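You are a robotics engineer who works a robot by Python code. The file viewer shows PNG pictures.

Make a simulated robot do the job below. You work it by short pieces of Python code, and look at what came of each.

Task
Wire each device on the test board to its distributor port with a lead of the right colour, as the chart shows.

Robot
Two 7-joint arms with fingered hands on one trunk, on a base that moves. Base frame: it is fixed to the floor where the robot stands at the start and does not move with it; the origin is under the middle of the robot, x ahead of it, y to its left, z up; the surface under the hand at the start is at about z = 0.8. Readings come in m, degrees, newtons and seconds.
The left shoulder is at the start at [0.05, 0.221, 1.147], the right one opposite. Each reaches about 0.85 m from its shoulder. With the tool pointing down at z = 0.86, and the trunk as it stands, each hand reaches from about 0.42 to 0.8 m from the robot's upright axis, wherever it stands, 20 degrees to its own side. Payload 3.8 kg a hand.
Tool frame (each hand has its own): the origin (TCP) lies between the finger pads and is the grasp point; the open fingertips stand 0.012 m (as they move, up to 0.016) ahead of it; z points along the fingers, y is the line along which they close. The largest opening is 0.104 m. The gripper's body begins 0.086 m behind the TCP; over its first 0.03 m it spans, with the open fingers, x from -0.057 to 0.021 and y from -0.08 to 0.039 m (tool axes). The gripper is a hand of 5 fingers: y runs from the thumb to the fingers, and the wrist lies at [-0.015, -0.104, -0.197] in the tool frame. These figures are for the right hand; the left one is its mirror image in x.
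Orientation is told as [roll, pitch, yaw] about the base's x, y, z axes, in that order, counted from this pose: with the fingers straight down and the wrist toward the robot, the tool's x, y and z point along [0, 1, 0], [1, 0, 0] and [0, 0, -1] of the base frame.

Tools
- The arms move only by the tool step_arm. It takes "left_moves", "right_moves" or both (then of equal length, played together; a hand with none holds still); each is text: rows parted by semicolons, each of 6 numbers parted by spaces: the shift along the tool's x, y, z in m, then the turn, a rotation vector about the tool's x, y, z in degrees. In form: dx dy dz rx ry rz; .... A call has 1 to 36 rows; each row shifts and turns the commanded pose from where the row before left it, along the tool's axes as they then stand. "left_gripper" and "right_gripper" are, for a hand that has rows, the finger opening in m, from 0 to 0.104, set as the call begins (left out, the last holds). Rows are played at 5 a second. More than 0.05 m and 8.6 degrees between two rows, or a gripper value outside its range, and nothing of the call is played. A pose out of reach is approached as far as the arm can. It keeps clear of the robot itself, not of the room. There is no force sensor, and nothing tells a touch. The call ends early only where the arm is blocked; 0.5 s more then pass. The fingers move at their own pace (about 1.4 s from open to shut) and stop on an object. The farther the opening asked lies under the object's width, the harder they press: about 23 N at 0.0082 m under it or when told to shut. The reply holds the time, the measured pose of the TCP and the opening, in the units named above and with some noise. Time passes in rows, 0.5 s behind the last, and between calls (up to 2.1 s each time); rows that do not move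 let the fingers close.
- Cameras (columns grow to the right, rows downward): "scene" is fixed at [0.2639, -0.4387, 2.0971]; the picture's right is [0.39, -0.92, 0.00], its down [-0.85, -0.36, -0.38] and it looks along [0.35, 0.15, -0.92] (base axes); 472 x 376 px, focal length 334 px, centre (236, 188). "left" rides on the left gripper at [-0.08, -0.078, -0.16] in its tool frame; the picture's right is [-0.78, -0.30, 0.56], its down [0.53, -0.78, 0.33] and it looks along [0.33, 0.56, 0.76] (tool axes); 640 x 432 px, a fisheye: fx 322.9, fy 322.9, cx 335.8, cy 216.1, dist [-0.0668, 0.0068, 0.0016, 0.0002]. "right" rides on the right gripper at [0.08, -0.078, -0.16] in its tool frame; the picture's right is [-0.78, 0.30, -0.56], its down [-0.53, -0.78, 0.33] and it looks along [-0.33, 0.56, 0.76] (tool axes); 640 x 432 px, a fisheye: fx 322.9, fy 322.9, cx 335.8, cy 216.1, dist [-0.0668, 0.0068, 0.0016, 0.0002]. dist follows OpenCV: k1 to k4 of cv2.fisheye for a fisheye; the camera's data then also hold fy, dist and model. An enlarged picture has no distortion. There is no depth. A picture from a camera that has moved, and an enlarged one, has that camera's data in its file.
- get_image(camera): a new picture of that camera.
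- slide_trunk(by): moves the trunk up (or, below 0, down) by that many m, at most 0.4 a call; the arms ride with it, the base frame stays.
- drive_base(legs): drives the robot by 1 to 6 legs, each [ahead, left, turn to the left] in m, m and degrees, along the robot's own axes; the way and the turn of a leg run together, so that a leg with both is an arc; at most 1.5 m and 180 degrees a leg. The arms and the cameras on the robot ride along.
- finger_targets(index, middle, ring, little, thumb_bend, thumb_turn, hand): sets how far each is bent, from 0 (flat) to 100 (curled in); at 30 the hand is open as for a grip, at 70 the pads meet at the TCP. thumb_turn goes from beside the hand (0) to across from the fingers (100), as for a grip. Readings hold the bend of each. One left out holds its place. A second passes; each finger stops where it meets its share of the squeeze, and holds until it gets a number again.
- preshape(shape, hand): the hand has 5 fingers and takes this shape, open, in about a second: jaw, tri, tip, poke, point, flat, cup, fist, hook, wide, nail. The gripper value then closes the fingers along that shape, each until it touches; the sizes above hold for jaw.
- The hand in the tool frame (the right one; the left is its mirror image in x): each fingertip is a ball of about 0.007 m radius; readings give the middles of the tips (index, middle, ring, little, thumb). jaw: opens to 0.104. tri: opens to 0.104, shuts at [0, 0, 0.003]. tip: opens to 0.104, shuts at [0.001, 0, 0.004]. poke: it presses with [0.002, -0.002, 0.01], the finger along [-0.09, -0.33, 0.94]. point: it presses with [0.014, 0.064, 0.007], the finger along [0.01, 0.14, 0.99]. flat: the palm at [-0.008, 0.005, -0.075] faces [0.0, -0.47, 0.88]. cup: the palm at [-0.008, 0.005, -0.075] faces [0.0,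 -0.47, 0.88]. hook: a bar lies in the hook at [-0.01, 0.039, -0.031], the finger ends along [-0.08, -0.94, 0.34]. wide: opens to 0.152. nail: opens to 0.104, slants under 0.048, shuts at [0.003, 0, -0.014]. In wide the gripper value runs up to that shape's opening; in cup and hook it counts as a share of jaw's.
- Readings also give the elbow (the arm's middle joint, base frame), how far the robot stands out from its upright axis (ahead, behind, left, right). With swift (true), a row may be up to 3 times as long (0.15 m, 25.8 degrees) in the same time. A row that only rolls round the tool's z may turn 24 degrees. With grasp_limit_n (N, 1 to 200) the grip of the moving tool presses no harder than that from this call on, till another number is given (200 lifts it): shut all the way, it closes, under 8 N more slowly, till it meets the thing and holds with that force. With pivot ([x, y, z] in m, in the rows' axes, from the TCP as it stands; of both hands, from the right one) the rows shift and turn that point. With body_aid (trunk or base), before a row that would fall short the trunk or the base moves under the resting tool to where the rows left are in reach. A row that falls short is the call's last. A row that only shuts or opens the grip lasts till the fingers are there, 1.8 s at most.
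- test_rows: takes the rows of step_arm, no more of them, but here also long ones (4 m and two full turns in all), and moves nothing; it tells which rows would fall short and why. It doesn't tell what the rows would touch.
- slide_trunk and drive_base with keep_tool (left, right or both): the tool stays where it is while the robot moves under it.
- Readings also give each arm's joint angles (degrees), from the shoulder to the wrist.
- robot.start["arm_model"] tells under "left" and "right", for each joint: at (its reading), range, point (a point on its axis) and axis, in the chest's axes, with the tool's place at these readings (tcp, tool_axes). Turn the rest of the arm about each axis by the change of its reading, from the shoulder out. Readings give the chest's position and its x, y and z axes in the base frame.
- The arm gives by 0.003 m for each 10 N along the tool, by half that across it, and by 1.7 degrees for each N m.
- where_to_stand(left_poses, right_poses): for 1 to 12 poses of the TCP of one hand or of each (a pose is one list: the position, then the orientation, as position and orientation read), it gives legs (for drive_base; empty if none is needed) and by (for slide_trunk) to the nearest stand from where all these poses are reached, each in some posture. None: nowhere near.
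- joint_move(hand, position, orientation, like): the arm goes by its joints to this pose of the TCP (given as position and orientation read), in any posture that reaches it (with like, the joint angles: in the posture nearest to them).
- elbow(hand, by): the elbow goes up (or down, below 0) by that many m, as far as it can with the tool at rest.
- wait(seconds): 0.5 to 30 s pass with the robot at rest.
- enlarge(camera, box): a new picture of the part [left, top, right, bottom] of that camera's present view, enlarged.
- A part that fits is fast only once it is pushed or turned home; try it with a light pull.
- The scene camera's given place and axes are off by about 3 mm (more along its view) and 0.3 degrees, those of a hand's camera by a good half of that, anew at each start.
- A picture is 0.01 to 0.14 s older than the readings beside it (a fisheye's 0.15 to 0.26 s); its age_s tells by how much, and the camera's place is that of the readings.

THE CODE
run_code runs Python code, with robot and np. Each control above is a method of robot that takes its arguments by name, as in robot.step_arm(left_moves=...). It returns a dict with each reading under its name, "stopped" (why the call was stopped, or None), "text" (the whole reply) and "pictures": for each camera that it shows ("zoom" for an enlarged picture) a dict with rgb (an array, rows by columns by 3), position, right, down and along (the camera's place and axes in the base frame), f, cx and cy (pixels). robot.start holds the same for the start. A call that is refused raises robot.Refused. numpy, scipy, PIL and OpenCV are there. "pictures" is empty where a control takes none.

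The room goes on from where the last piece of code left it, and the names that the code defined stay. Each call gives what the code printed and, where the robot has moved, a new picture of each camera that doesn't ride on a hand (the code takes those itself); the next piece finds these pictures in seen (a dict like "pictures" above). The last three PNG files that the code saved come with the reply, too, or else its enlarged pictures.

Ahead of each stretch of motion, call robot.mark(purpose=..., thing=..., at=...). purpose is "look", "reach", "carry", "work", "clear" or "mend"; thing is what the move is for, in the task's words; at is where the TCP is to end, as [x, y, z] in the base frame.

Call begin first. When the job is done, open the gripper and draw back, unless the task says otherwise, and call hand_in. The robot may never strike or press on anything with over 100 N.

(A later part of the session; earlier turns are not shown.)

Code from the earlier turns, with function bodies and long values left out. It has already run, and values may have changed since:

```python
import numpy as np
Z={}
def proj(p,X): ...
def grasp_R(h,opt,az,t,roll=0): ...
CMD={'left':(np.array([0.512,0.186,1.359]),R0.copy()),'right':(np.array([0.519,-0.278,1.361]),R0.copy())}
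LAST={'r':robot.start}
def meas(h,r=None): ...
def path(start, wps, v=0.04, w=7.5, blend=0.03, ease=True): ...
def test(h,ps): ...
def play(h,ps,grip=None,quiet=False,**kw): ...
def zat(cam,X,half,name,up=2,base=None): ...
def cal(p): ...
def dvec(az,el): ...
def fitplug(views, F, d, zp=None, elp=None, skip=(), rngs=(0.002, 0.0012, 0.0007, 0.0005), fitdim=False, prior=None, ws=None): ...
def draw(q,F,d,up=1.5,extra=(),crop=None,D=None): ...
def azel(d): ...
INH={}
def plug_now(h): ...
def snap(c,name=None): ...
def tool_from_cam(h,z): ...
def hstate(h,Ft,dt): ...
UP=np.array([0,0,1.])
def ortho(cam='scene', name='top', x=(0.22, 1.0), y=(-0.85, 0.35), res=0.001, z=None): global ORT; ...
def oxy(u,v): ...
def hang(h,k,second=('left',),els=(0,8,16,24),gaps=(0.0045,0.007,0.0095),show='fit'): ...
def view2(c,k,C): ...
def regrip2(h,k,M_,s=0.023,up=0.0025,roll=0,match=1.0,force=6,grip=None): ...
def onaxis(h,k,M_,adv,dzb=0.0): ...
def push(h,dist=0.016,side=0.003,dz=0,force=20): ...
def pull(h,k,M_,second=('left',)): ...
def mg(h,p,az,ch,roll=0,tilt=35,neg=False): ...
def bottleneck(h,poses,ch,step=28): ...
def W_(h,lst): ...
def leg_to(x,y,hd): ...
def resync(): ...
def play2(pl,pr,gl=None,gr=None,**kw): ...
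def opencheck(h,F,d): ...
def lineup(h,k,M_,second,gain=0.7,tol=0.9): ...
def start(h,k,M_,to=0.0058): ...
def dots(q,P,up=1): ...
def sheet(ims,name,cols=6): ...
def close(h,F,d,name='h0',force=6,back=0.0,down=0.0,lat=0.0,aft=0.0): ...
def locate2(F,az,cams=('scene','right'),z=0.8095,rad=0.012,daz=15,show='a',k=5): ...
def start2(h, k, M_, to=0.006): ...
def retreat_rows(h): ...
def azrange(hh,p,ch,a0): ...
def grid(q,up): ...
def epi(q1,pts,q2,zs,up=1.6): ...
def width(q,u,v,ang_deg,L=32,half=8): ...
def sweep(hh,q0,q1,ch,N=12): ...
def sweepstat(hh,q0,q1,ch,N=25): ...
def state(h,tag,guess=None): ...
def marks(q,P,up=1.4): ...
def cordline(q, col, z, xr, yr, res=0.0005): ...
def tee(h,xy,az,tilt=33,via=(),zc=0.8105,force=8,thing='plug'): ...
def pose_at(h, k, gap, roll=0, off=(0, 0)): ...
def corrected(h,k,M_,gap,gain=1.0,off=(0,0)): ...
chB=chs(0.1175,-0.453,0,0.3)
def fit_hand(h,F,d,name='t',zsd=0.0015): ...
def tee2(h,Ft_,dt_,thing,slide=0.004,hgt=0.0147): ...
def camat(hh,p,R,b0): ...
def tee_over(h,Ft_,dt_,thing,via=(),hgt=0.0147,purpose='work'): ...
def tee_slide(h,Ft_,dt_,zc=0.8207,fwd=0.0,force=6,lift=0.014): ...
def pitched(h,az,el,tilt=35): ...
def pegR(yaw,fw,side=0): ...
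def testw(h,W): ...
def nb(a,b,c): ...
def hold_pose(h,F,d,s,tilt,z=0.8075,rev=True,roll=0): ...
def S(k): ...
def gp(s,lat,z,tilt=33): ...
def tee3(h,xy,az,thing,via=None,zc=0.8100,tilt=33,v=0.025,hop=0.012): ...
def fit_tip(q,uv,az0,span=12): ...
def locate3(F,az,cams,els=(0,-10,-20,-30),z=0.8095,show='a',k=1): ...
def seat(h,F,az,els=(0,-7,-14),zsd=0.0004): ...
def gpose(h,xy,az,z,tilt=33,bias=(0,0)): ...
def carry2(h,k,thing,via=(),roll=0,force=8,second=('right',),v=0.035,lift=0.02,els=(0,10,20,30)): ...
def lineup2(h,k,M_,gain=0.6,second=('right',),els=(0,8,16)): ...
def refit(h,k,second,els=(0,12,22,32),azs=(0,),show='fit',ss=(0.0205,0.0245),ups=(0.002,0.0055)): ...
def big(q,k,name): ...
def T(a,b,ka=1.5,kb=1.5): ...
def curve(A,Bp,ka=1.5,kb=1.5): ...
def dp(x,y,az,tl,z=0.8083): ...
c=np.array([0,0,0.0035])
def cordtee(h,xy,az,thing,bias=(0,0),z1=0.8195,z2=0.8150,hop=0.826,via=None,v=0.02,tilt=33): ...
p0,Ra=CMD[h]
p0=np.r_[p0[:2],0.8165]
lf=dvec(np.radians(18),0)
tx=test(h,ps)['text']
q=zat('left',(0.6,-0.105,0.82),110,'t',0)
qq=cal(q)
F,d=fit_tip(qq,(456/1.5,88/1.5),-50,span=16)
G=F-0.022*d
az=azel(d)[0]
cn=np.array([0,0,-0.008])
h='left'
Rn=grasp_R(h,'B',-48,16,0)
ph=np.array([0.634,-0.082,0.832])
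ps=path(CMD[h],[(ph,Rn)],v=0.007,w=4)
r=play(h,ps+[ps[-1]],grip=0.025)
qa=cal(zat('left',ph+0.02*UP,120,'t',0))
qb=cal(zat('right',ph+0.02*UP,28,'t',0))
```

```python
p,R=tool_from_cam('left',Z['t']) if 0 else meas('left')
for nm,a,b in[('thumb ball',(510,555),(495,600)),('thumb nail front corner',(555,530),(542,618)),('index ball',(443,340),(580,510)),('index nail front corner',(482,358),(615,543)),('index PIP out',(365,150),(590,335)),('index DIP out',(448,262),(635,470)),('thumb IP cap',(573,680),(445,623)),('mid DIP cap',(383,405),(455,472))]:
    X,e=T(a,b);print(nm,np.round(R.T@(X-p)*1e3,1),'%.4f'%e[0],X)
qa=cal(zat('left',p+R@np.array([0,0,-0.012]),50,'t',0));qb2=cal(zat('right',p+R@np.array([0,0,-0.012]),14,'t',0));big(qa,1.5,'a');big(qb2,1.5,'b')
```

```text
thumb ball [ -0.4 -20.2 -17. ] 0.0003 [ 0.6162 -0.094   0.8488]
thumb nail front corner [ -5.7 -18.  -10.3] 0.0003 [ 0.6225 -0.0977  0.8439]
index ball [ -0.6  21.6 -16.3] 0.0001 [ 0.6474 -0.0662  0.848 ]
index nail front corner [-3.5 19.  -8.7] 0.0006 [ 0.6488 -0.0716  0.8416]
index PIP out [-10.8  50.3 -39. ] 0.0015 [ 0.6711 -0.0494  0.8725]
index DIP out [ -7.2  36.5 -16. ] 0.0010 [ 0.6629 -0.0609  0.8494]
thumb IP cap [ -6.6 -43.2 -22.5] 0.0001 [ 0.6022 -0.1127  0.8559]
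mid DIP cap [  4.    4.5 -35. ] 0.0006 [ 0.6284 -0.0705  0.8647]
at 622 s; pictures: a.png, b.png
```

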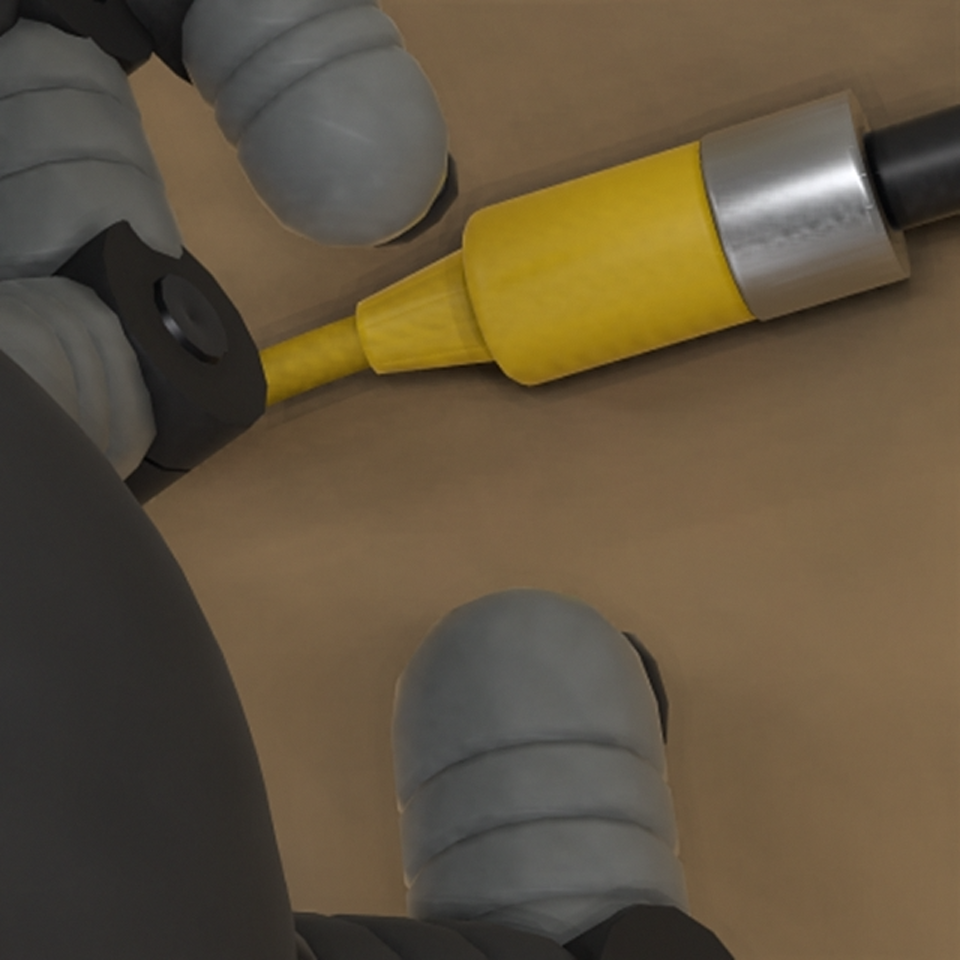

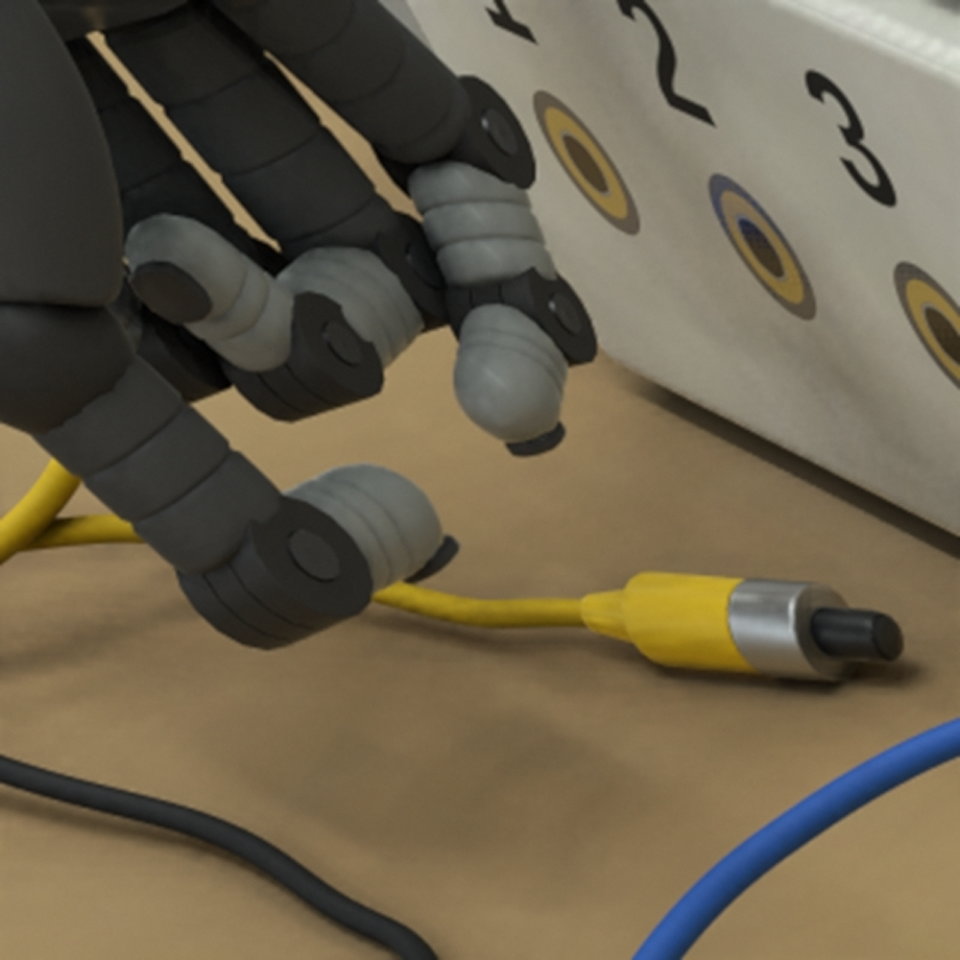

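```python
h='left'
print([round(mg(h,(0.575,-0.148,0.81),a,chB,tilt=33)) for a in(-100,-85,-70)])
r=robot.preshape(shape='tip',hand='left');LAST['r']=r
Fh=F.copy();dh=dvec(np.radians(-50),0);Rg=grasp_R(h,'B',-50,33,0);G=F-0.0215*d;G[2]=0.8085;pg=G-Rg@c-np.array([0.002,-0.001,0])
print(pg+Rg@np.array([0,0.05,-0.035]))
ps=path(CMD[h],[(np.array([0.642,-0.078,0.838]),Rg)],v=0.006,w=4,ease=False)+[(pg+0.020*UP,Rg),(pg+0.011*UP,Rg),(pg+0.005*UP,Rg)]
tx=test(h,ps)['text'];print(len(ps),tx)
robot.mark(purpose='mend',thing='free plug of the yellow DOOR LOCK lead',at=pg.tolist())
play(h,ps+[ps[-1]],grip=0.026);F,d=seat(h,F,-55,els=(0,))
```

```text
[57, 47, 39]
[ 0.6782 -0.0219  0.8408]
8 every row is in reach
left fingertips at the last pose, as now bent (base frame): [[0.697, -0.034, 0.814], [0.628, -0.047, 0.851], [0.615, -0.035, 0.849], [0.605, -0.025, 0.849], [0.61, -0.109, 0.816]]
left t 624.8 pos [ 0.6528 -0.069   0.8162] err mm [ 0.7 -0.4 -0.2] rot [-0.4  0.2  0. ] open 0.0254 q [9.3, 59.1, -25.7, 91.9, 30.6, -31.4, 83.8] 
open: s 22.0 up -2.7 lat -1.0 | pitch 1.1 yaw -5.2 | F(d,u,y) [23.9 -5.1 -3. ] ql 0.89 [ 0.6668 -0.0882  0.8103] [-55.3  -0.8] tcp [ 0.6539 -0.0681  0.8162]
at 625 s; pictures: scene, g.png
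```

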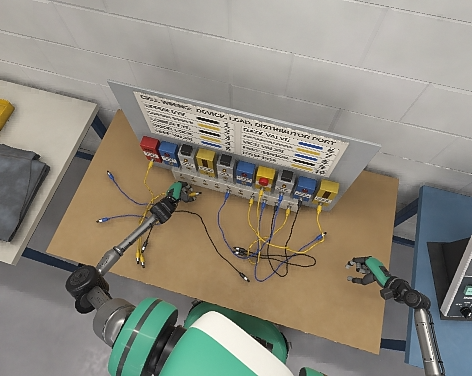

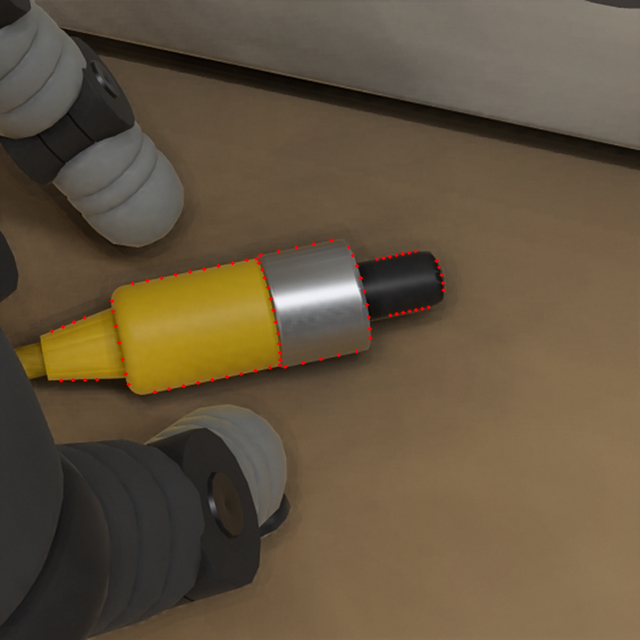

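```python
h='left';Rg=grasp_R(h,'B',-53,33,0);p1=np.r_[pg[:2]+[0.0,-0.0005],0.8114]
r=play(h,[(p1,Rg)]*5,grip=0.0,grasp_limit_n=4,quiet=True)
p,R=meas(h);F0=np.r_[F[:2],0.8095];INH[h]=(R.T@(F0-p),R.T@d)
W=[dp(0.635,-0.10,-66,31,0.8086),dp(0.608,-0.149,-84,31,0.8086)]
ps=path(CMD[h],W,v=0.02,w=6,blend=0.02)
robot.mark(purpose='carry',thing='free plug of the yellow DOOR LOCK lead toward port 4',at=ps[-1][0].tolist())
play(h,ps+[ps[-1]]);im=state(h,'dragged');sheet([im],'g')
ortho('left','o',x=(0.51,0.65),y=(-0.23,-0.07),res=0.0002,z=0.8043);pc,Rc=tool_from_cam(h,Z['h0']);print(pc-CMD[h][0],pc+Rc@INH[h][0]-0.022*Rc@INH[h][1],azel(Rc@INH[h][1]))
big(zat('right',(0.58,-0.12,0.815),36,'t',0),1.5,'b')
```

```text
left t 628.2 pos [ 0.609  -0.1484  0.8129] err mm [ 1.2 -1.2  1.3] rot [-0.6 -0.1  0.3] open 0.0057 q [23.0, 68.0, -47.6, 92.6, 84.2, -20.3, 22.6] 
dragged s 21.3 up 2.3 lat -2.9 | pitch 2.0 yaw -1.3 | F(d,u,y) [23.1  0.2 -3.4] ql 0.56 z 0.8129 cmd 0.8116 [-0.0019  0.011   0.0057] [-0.0014 -0.0151  0.0031]
[ 0.0032 -0.0004  0.0008] [ 0.6082 -0.149   0.8117] [-85.   -1.5]
at 629 s; pictures: scene, g.png, o.png, b.png
```

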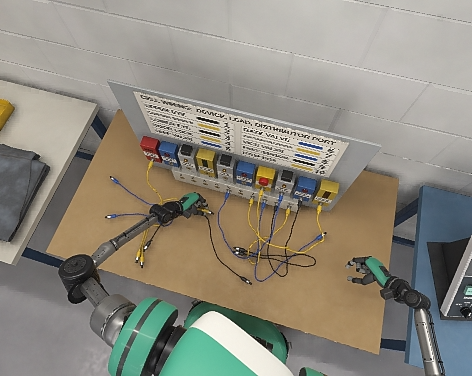

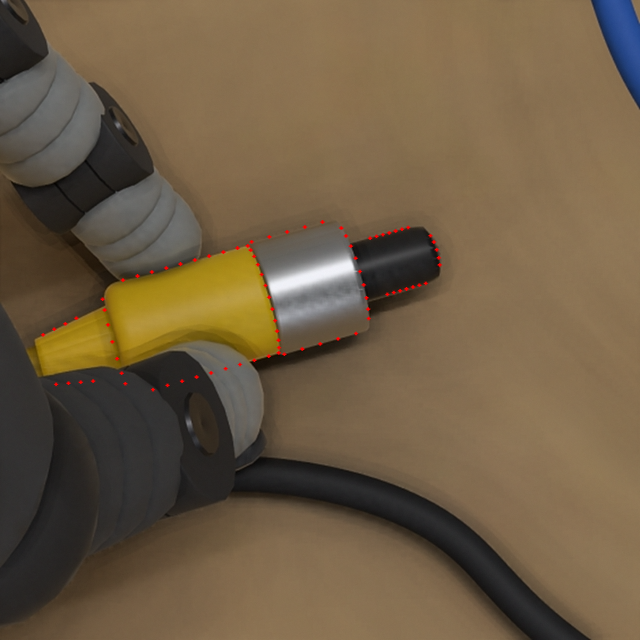

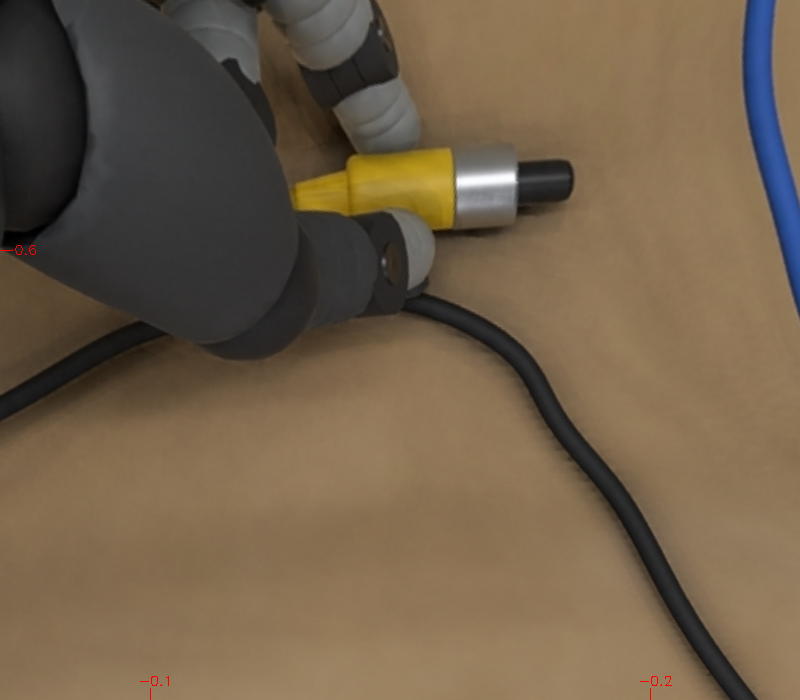

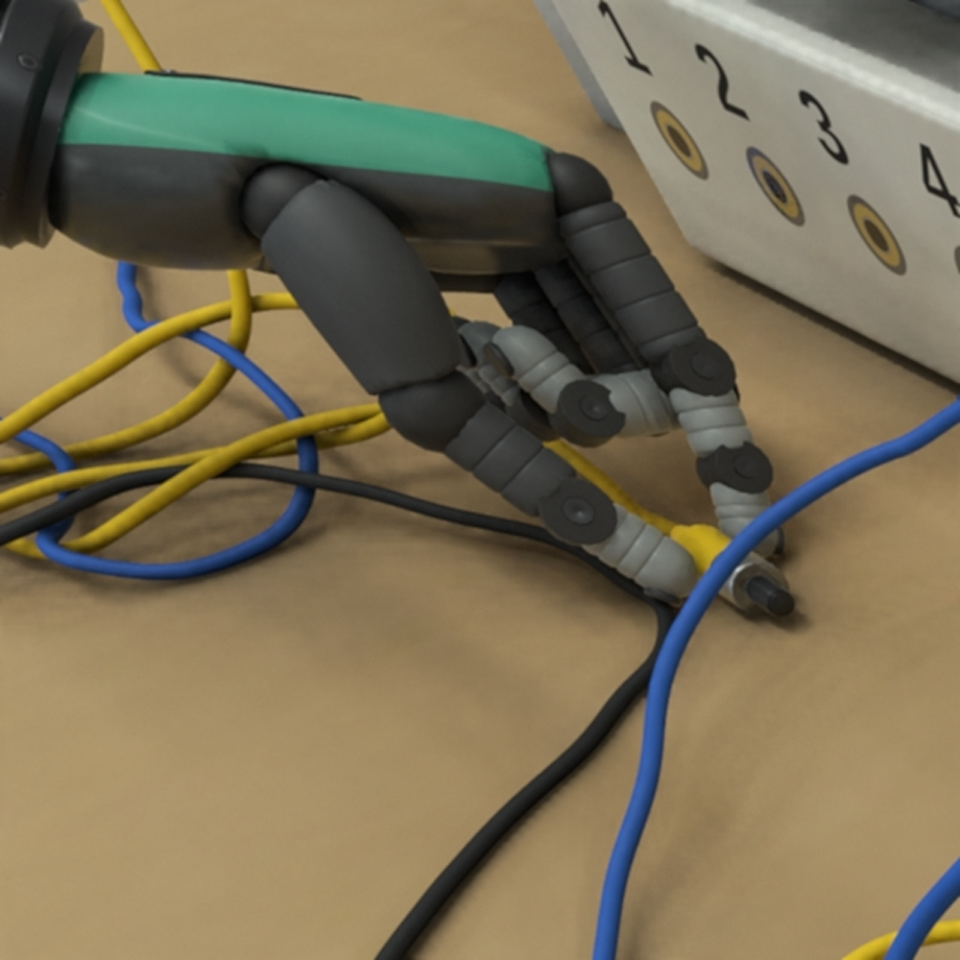

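```python
cordtee(h,(0.5854,-0.1640),-82,'free plug of the yellow DOOR LOCK lead',bias=(0.0025,0.0),hop=0.8245,z1=0.8190,z2=0.8148,v=0.015,tilt=32)
ortho('left','o',x=(0.51,0.65),y=(-0.23,-0.07),res=0.0002,z=0.8043);big(zat('right',(0.585,-0.165,0.815),22,'t',0),1.5,'b')
```

```text
slid s 21.4 up 0.9 lat -3.1 | pitch 2.9 yaw -3.7 | F(d,u,y) [23.1 -0.9 -4.5] ql 0.54 z 0.8162 cmd 0.8148 [-0.0019  0.011   0.0057] [-0.0001 -0.0135  0.0036]
at 631 s; pictures: scene, g.png, o.png, b.png
```

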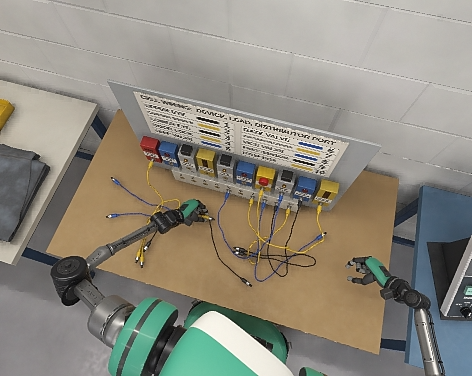

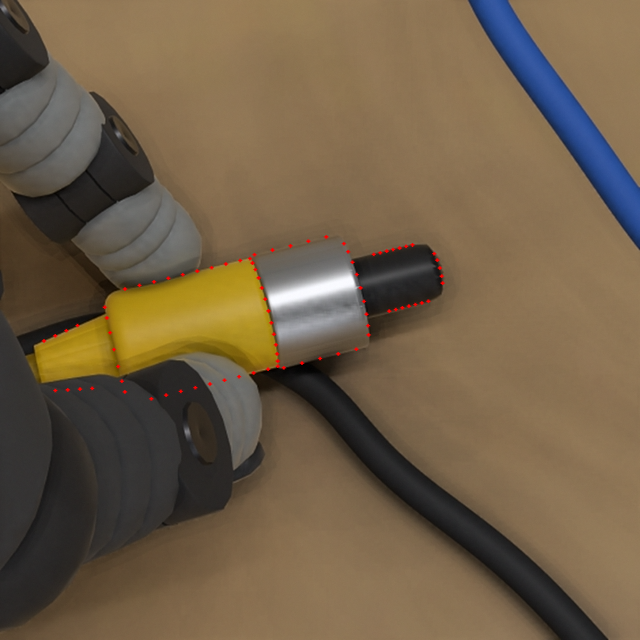

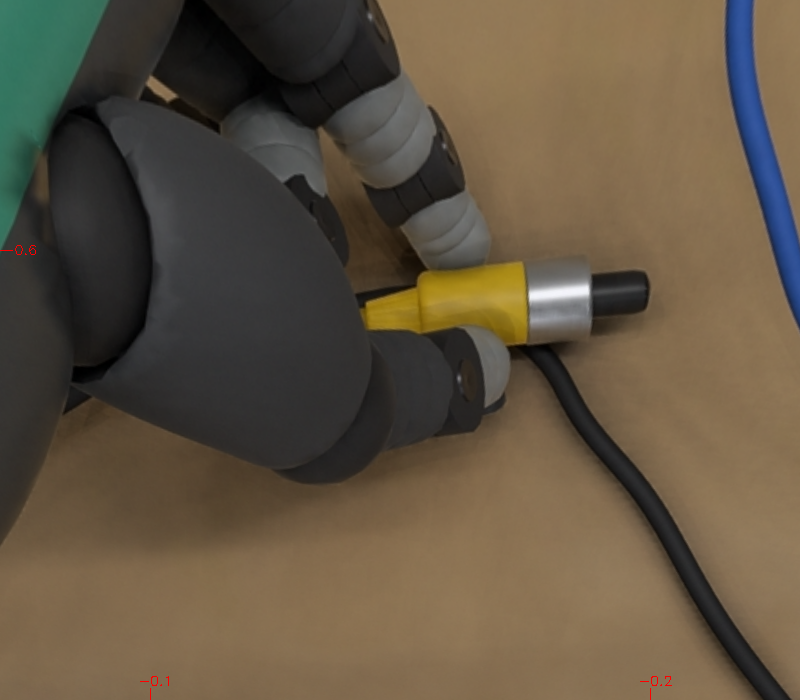

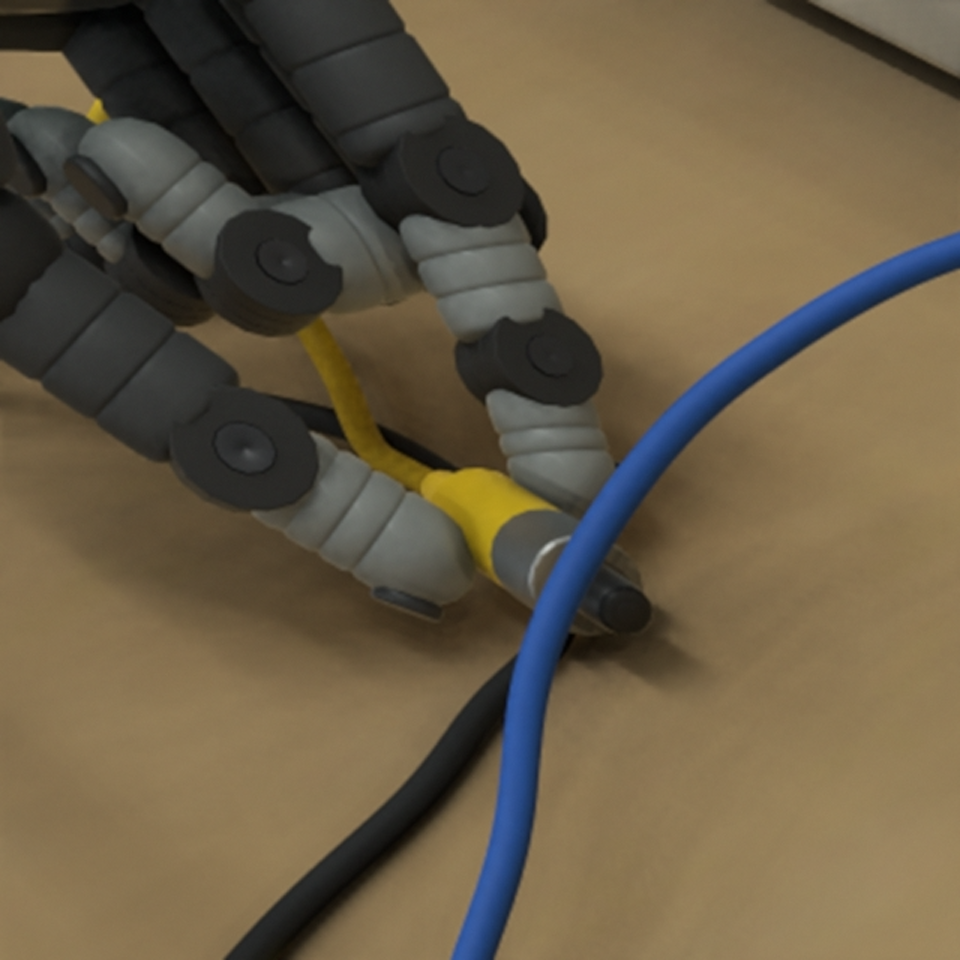

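```python
p0,Ra=CMD[h];p2=np.r_[p0[:2],0.8120]
play(h,[(0.5*(p0+p2),Ra),(p2,Ra),(p2,Ra)],grip=0.0,grasp_limit_n=1.0,quiet=True);im=state(h,'slid');sheet([im],'g');big(zat('right',(0.585,-0.165,0.815),22,'t',0),1.5,'b')
```

```text
slid s 22.2 up 2.1 lat -3.4 | pitch 12.0 yaw -4.5 | F(d,u,y) [22.9  3.9 -5.1] ql 0.56 z 0.8139 cmd 0.8120 [-0.0013  0.0102  0.0053] [-0.0001 -0.0135  0.0036]
at 634 s; pictures: scene, g.png, b.png
```

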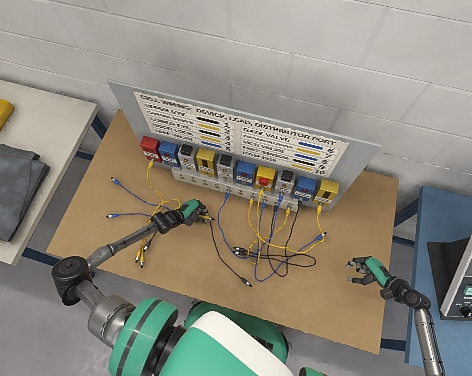

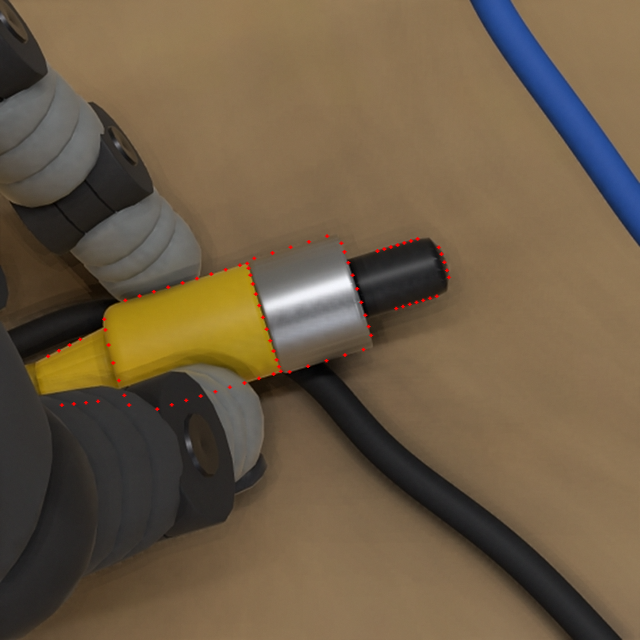

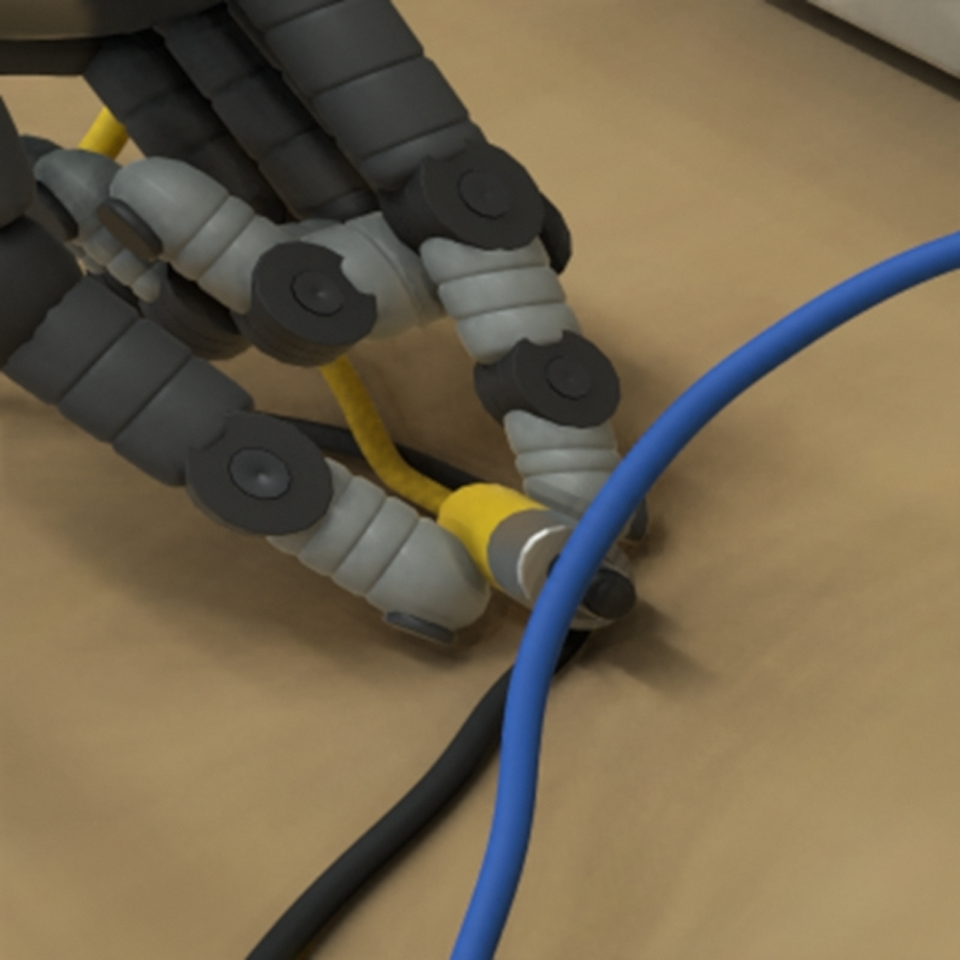

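```python
def stereo(h,o='right',show='g'):
    F_,d_=plug_now(h);G_=F_-0.018*d_;va=cal(zat(h,G_,66,'t',0));pt,Rt=tool_from_cam(h,Z['t']);base=snap(o)[0]
    hf=max(12,np.max([np.abs(proj(base,G_+0.04*v)-proj(base,G_)).max() for v in np.eye(3)]));vb=cal(zat(o,G_,hf,'t2',0,base));best=None
    for dz in(-0.002,0,0.003):
        for el in(-10,0,10):
            d0=dvec(np.radians(azel(d_)[0]),np.radians(azel(d_)[1]+el));o_=fitplug([va,vb],F_-0.022*d_+0.022*d0+dz*UP,d0,skip=(5,7),rngs=(0.002,0.001,0.0006))
            if best is None or o_[2]>best[2]:best=o_
    F_,d_,ql=best;f=np.array(LAST['r'][h+'_fingertips'])[[0,4]];tips=[pt+Rt@x for x in f]
    print('stereo',hstate(h,Rt.T@(F_-pt),Rt.T@d_),'ql %.2f'%ql,'G',F_-0.022*d_,azel(d_),'tips z',[round(x[2],4) for x in tips])
    sheet([draw(v,F_,d_,640/v['rgb'].shape[0],extra=tips) for v in(va,vb)],show,2);return F_,d_
stereo('left')
```

```text
stereo s 22.4 up -0.0 lat -2.5 | pitch 9.1 yaw -4.1 | F(d,u,y) [23.9  0.7 -4.1] ql 0.35 G [ 0.5843 -0.1643  0.8108] [-84.8   6.4] tips z [np.float64(0.8099), np.float64(0.8107)]
at 636 s; pictures: g.png
```

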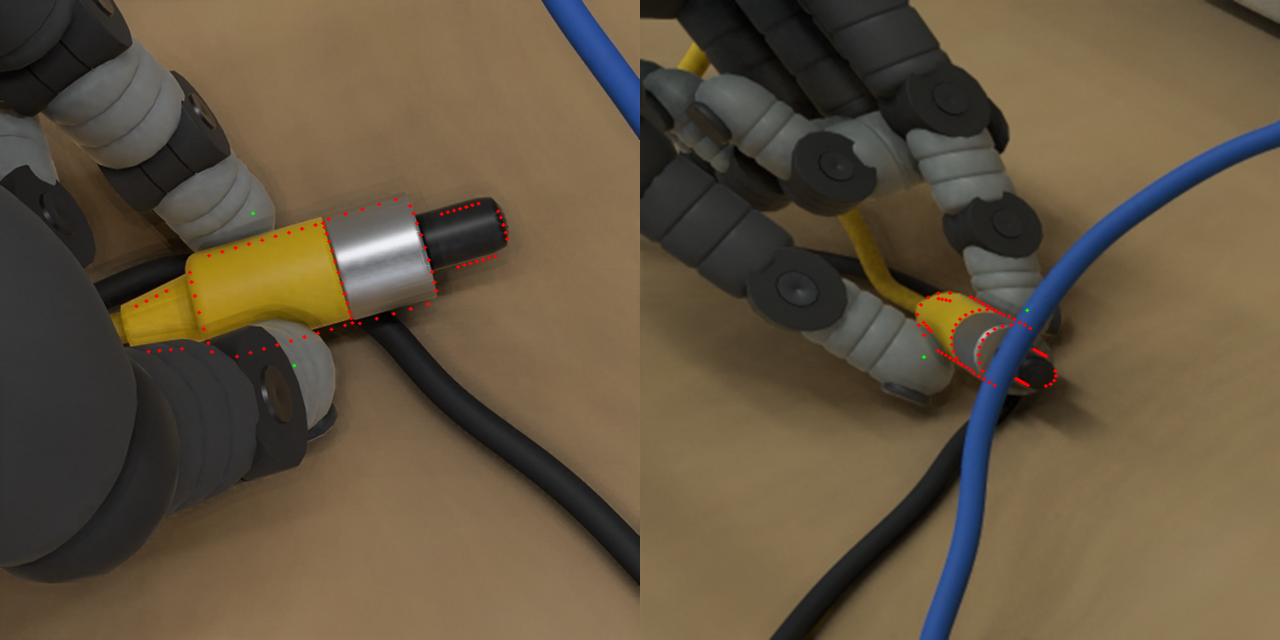

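```python
h='left';p0,Ra=CMD[h];fw=dvec(np.radians(-85),0)*0.0068
play(h,[(p0+0.004*UP,Ra),(p0+0.009*UP+0.5*fw,Ra),(p0+0.008*UP+fw,Ra)],grip=0.0,grasp_limit_n=3,quiet=True)
play(h,[(p0+0.004*UP+fw,Ra),(p0+0.001*UP+fw,Ra),(p0+fw,Ra),(p0+fw,Ra)],grip=0.0,grasp_limit_n=1.0,quiet=True)
im=state(h,'slid');sheet([im],'g');big(zat('right',(0.585,-0.17,0.815),22,'t',0),1.5,'b')
```

```text
slid s 22.2 up 2.8 lat -3.2 | pitch 8.7 yaw -7.1 | F(d,u,y) [23.   3.3 -5.9] ql 0.58 z 0.8138 cmd 0.8120 [-0.0008  0.0109  0.0056] [ 0.0006 -0.015   0.0035]
at 639 s; pictures: scene, g.png, b.png
```

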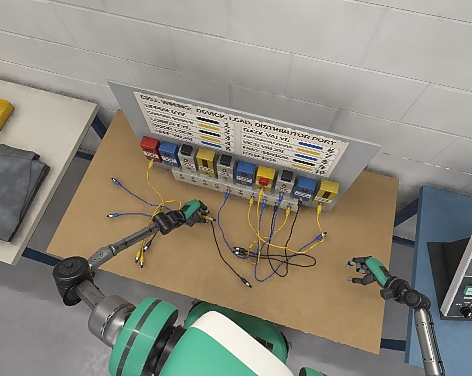

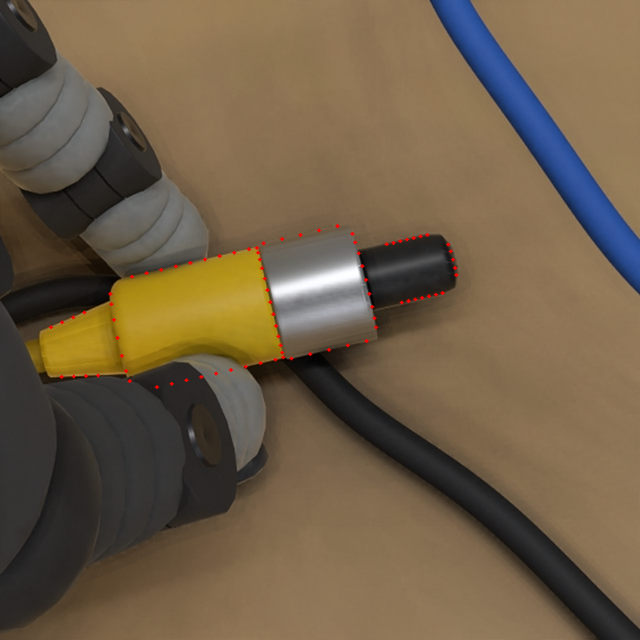

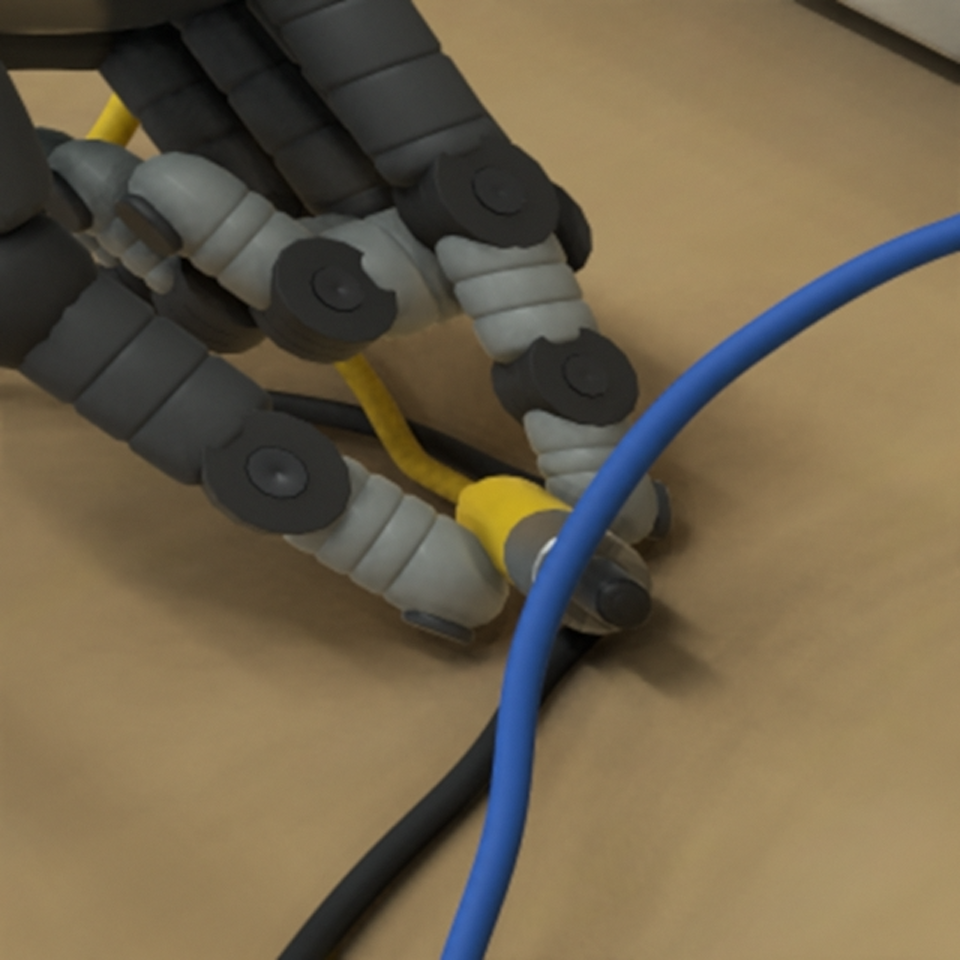

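```python
h='left';p0,Ra=CMD[h]
play(h,[(p0,Ra)]*2,grip=0.018,quiet=True)
im=state(h,'open');sheet([im],'g');big(zat('right',(0.585,-0.17,0.815),22,'t',0),1.5,'b')
```

```text
open s 18.0 up -2.2 lat 1.8 | pitch 5.8 yaw -14.8 | F(d,u,y) [20.  -3.3 -2.8] ql 0.18 z 0.8130 cmd 0.8120 [-0.0009  0.0161  0.0041] [-0.0003 -0.0169  0.0035]
at 642 s; pictures: scene, g.png, b.png
```

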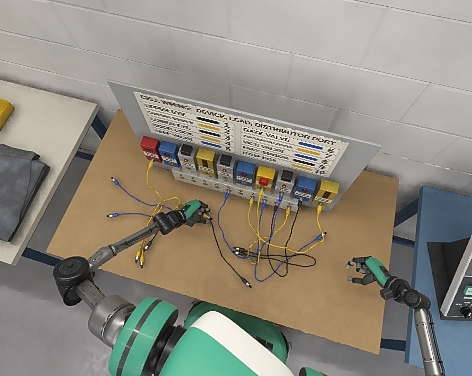

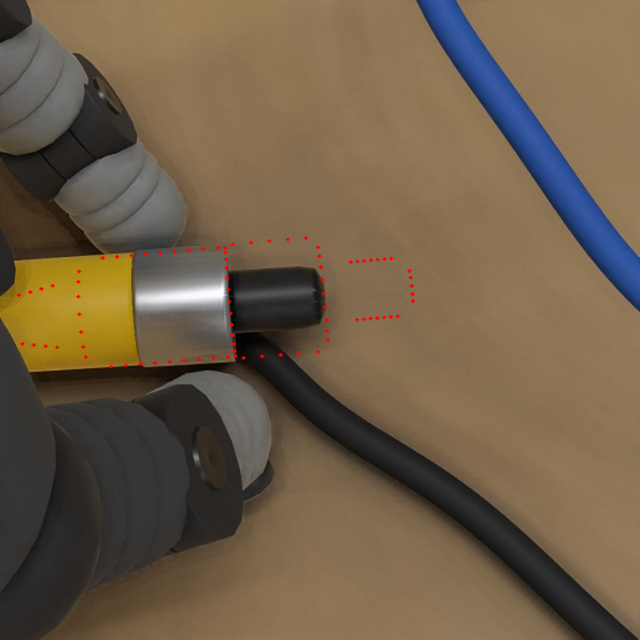

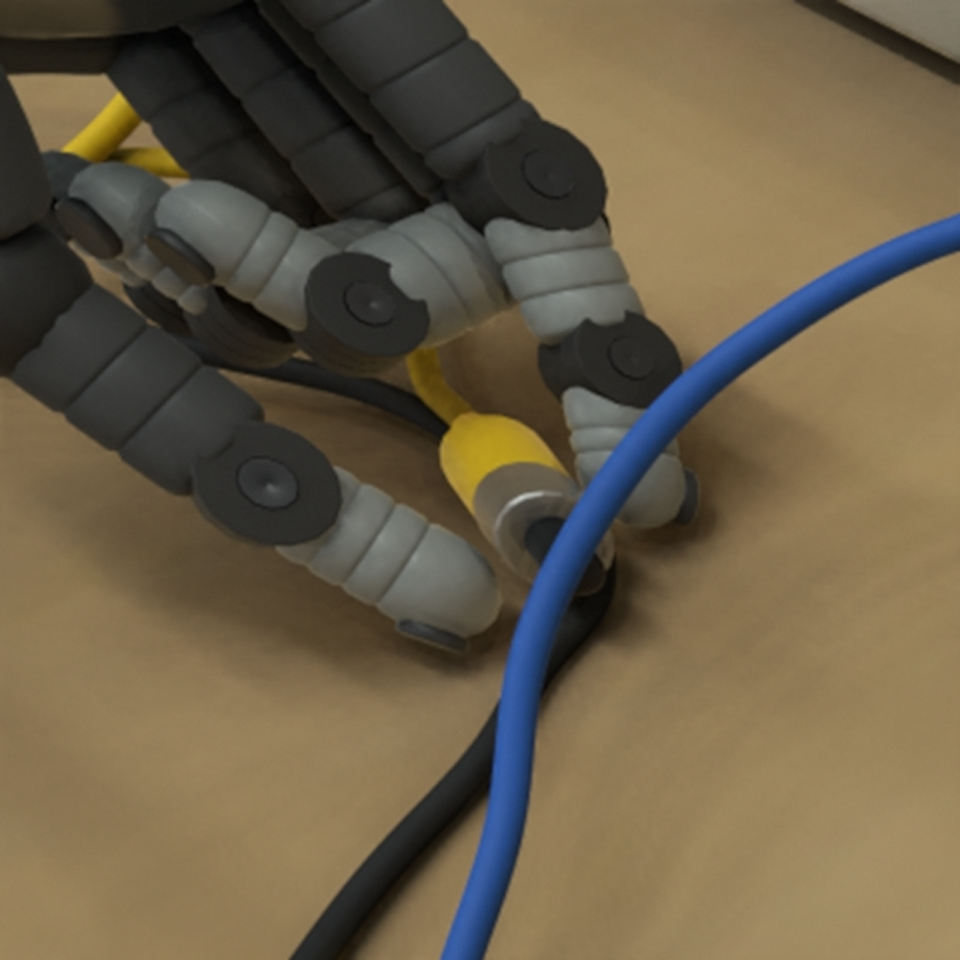

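```python
h='left';p,R=meas(h);d0=dvec(np.radians(-96),0);F0=p+R@c+0.005*d0+0.002*UP;INH[h]=(R.T@(F0-p),R.T@d0)
F,d=stereo('left');ortho('left','o',x=(0.53,0.65),y=(-0.22,-0.08),res=0.0002,z=0.8043)
big(zat('scene',(0.57,-0.05,0.82),40,'t',0),2.2,'a')
```

```text
stereo s 5.5 up 2.5 lat -0.5 | pitch 5.7 yaw -15.2 | F(d,u,y) [ 6.9  0.2 -1.9] ql 0.32 G [ 0.5902 -0.1545  0.8118] [-95.8   3. ] tips z [np.float64(0.8101), np.float64(0.8102)]
at 642 s; pictures: g.png, o.png, a.png
```

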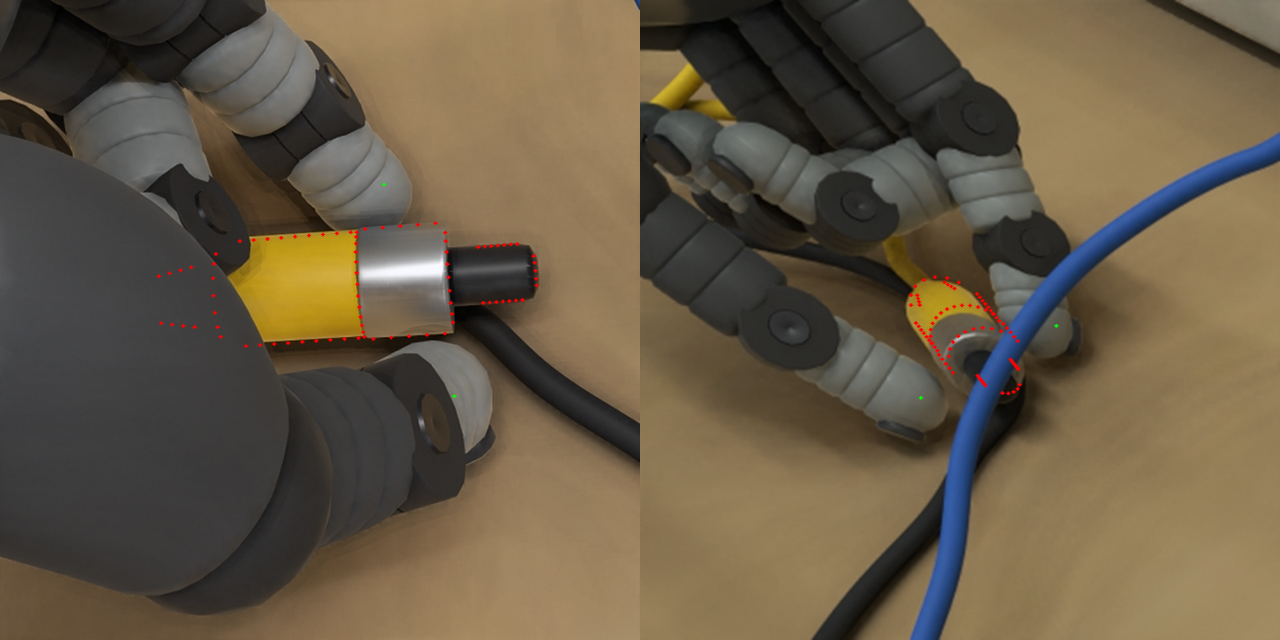

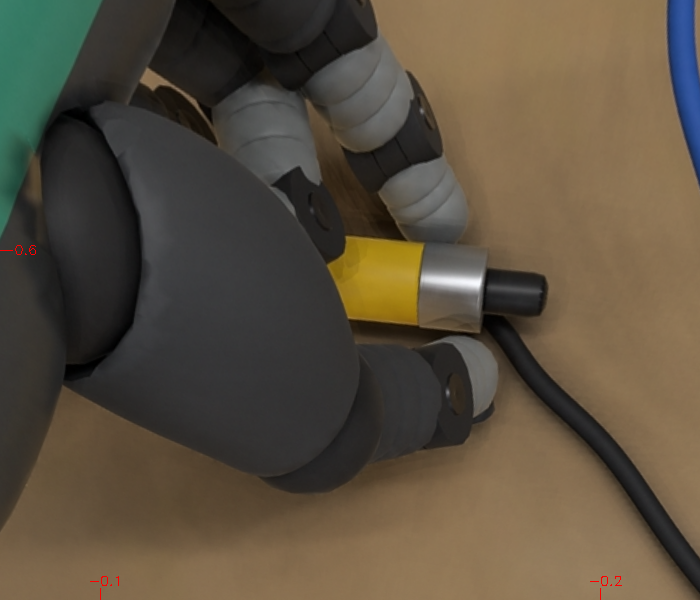

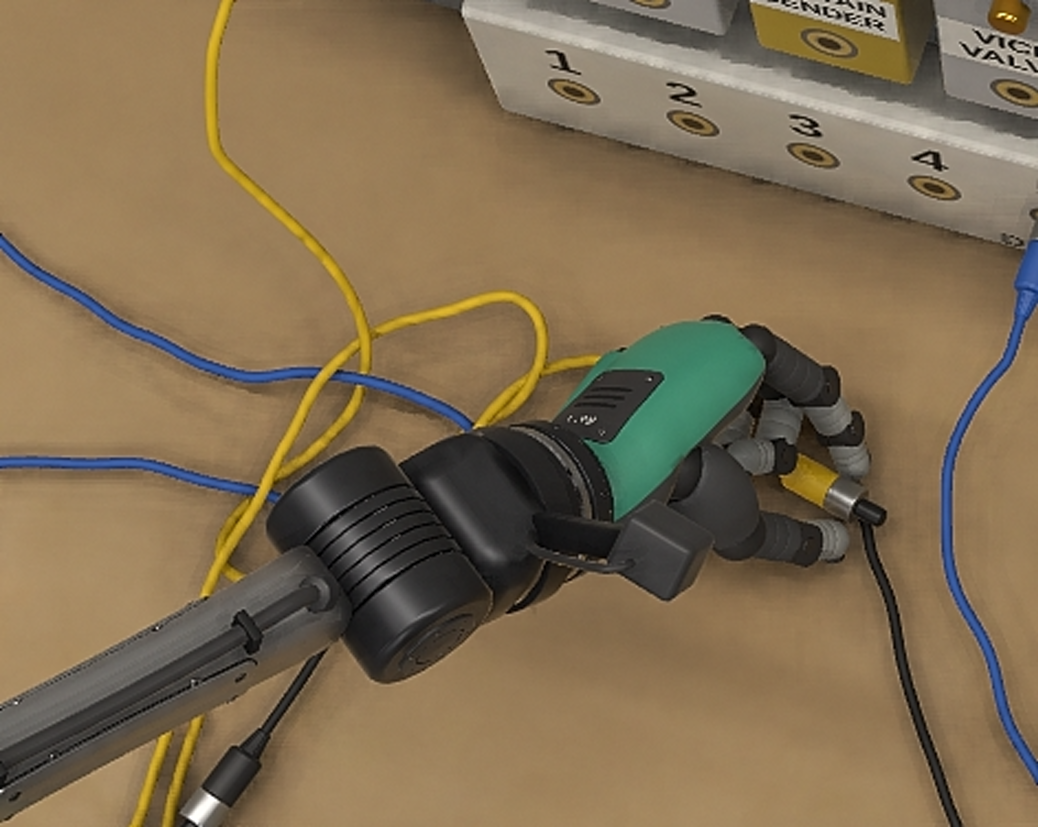

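```python
h='left';p0,Ra=CMD[h];pc,Rc=tool_from_cam(h,Z['t']) if 0 else meas(h)
Rg=grasp_R(h,'B',-93,32,0);G=F-0.020*d;pg=G-Rg@c-np.array([0.0025,0,0])+0.002*Rg[:,1];pg[2]=0.8118;print(pg-p0)
ps=path(CMD[h],[(pg,Rg)],v=0.008,w=7,ease=False)
play(h,ps,quiet=True);play(h,[(pg,Rg)]*3,grip=0.0,grasp_limit_n=2.5,quiet=True)
p,R=meas(h);F0=p+R@c+0.02*d+0.003*UP;INH[h]=(R.T@(F0-p),R.T@d)
im=state(h,'closed');sheet([im],'g');big(zat('right',(0.585,-0.16,0.815),22,'t',0),1.5,'b')
```

```text
[ 0.0035  0.0138 -0.0002]
closed s 18.1 up 4.1 lat -2.7 | pitch 4.0 yaw -5.3 | F(d,u,y) [19.5  2.5 -4.3] ql 0.55 z 0.8134 cmd 0.8118 [-0.0016  0.0111  0.0038] [ 0.0018 -0.0144  0.0024]
at 646 s; pictures: scene, g.png, b.png
```

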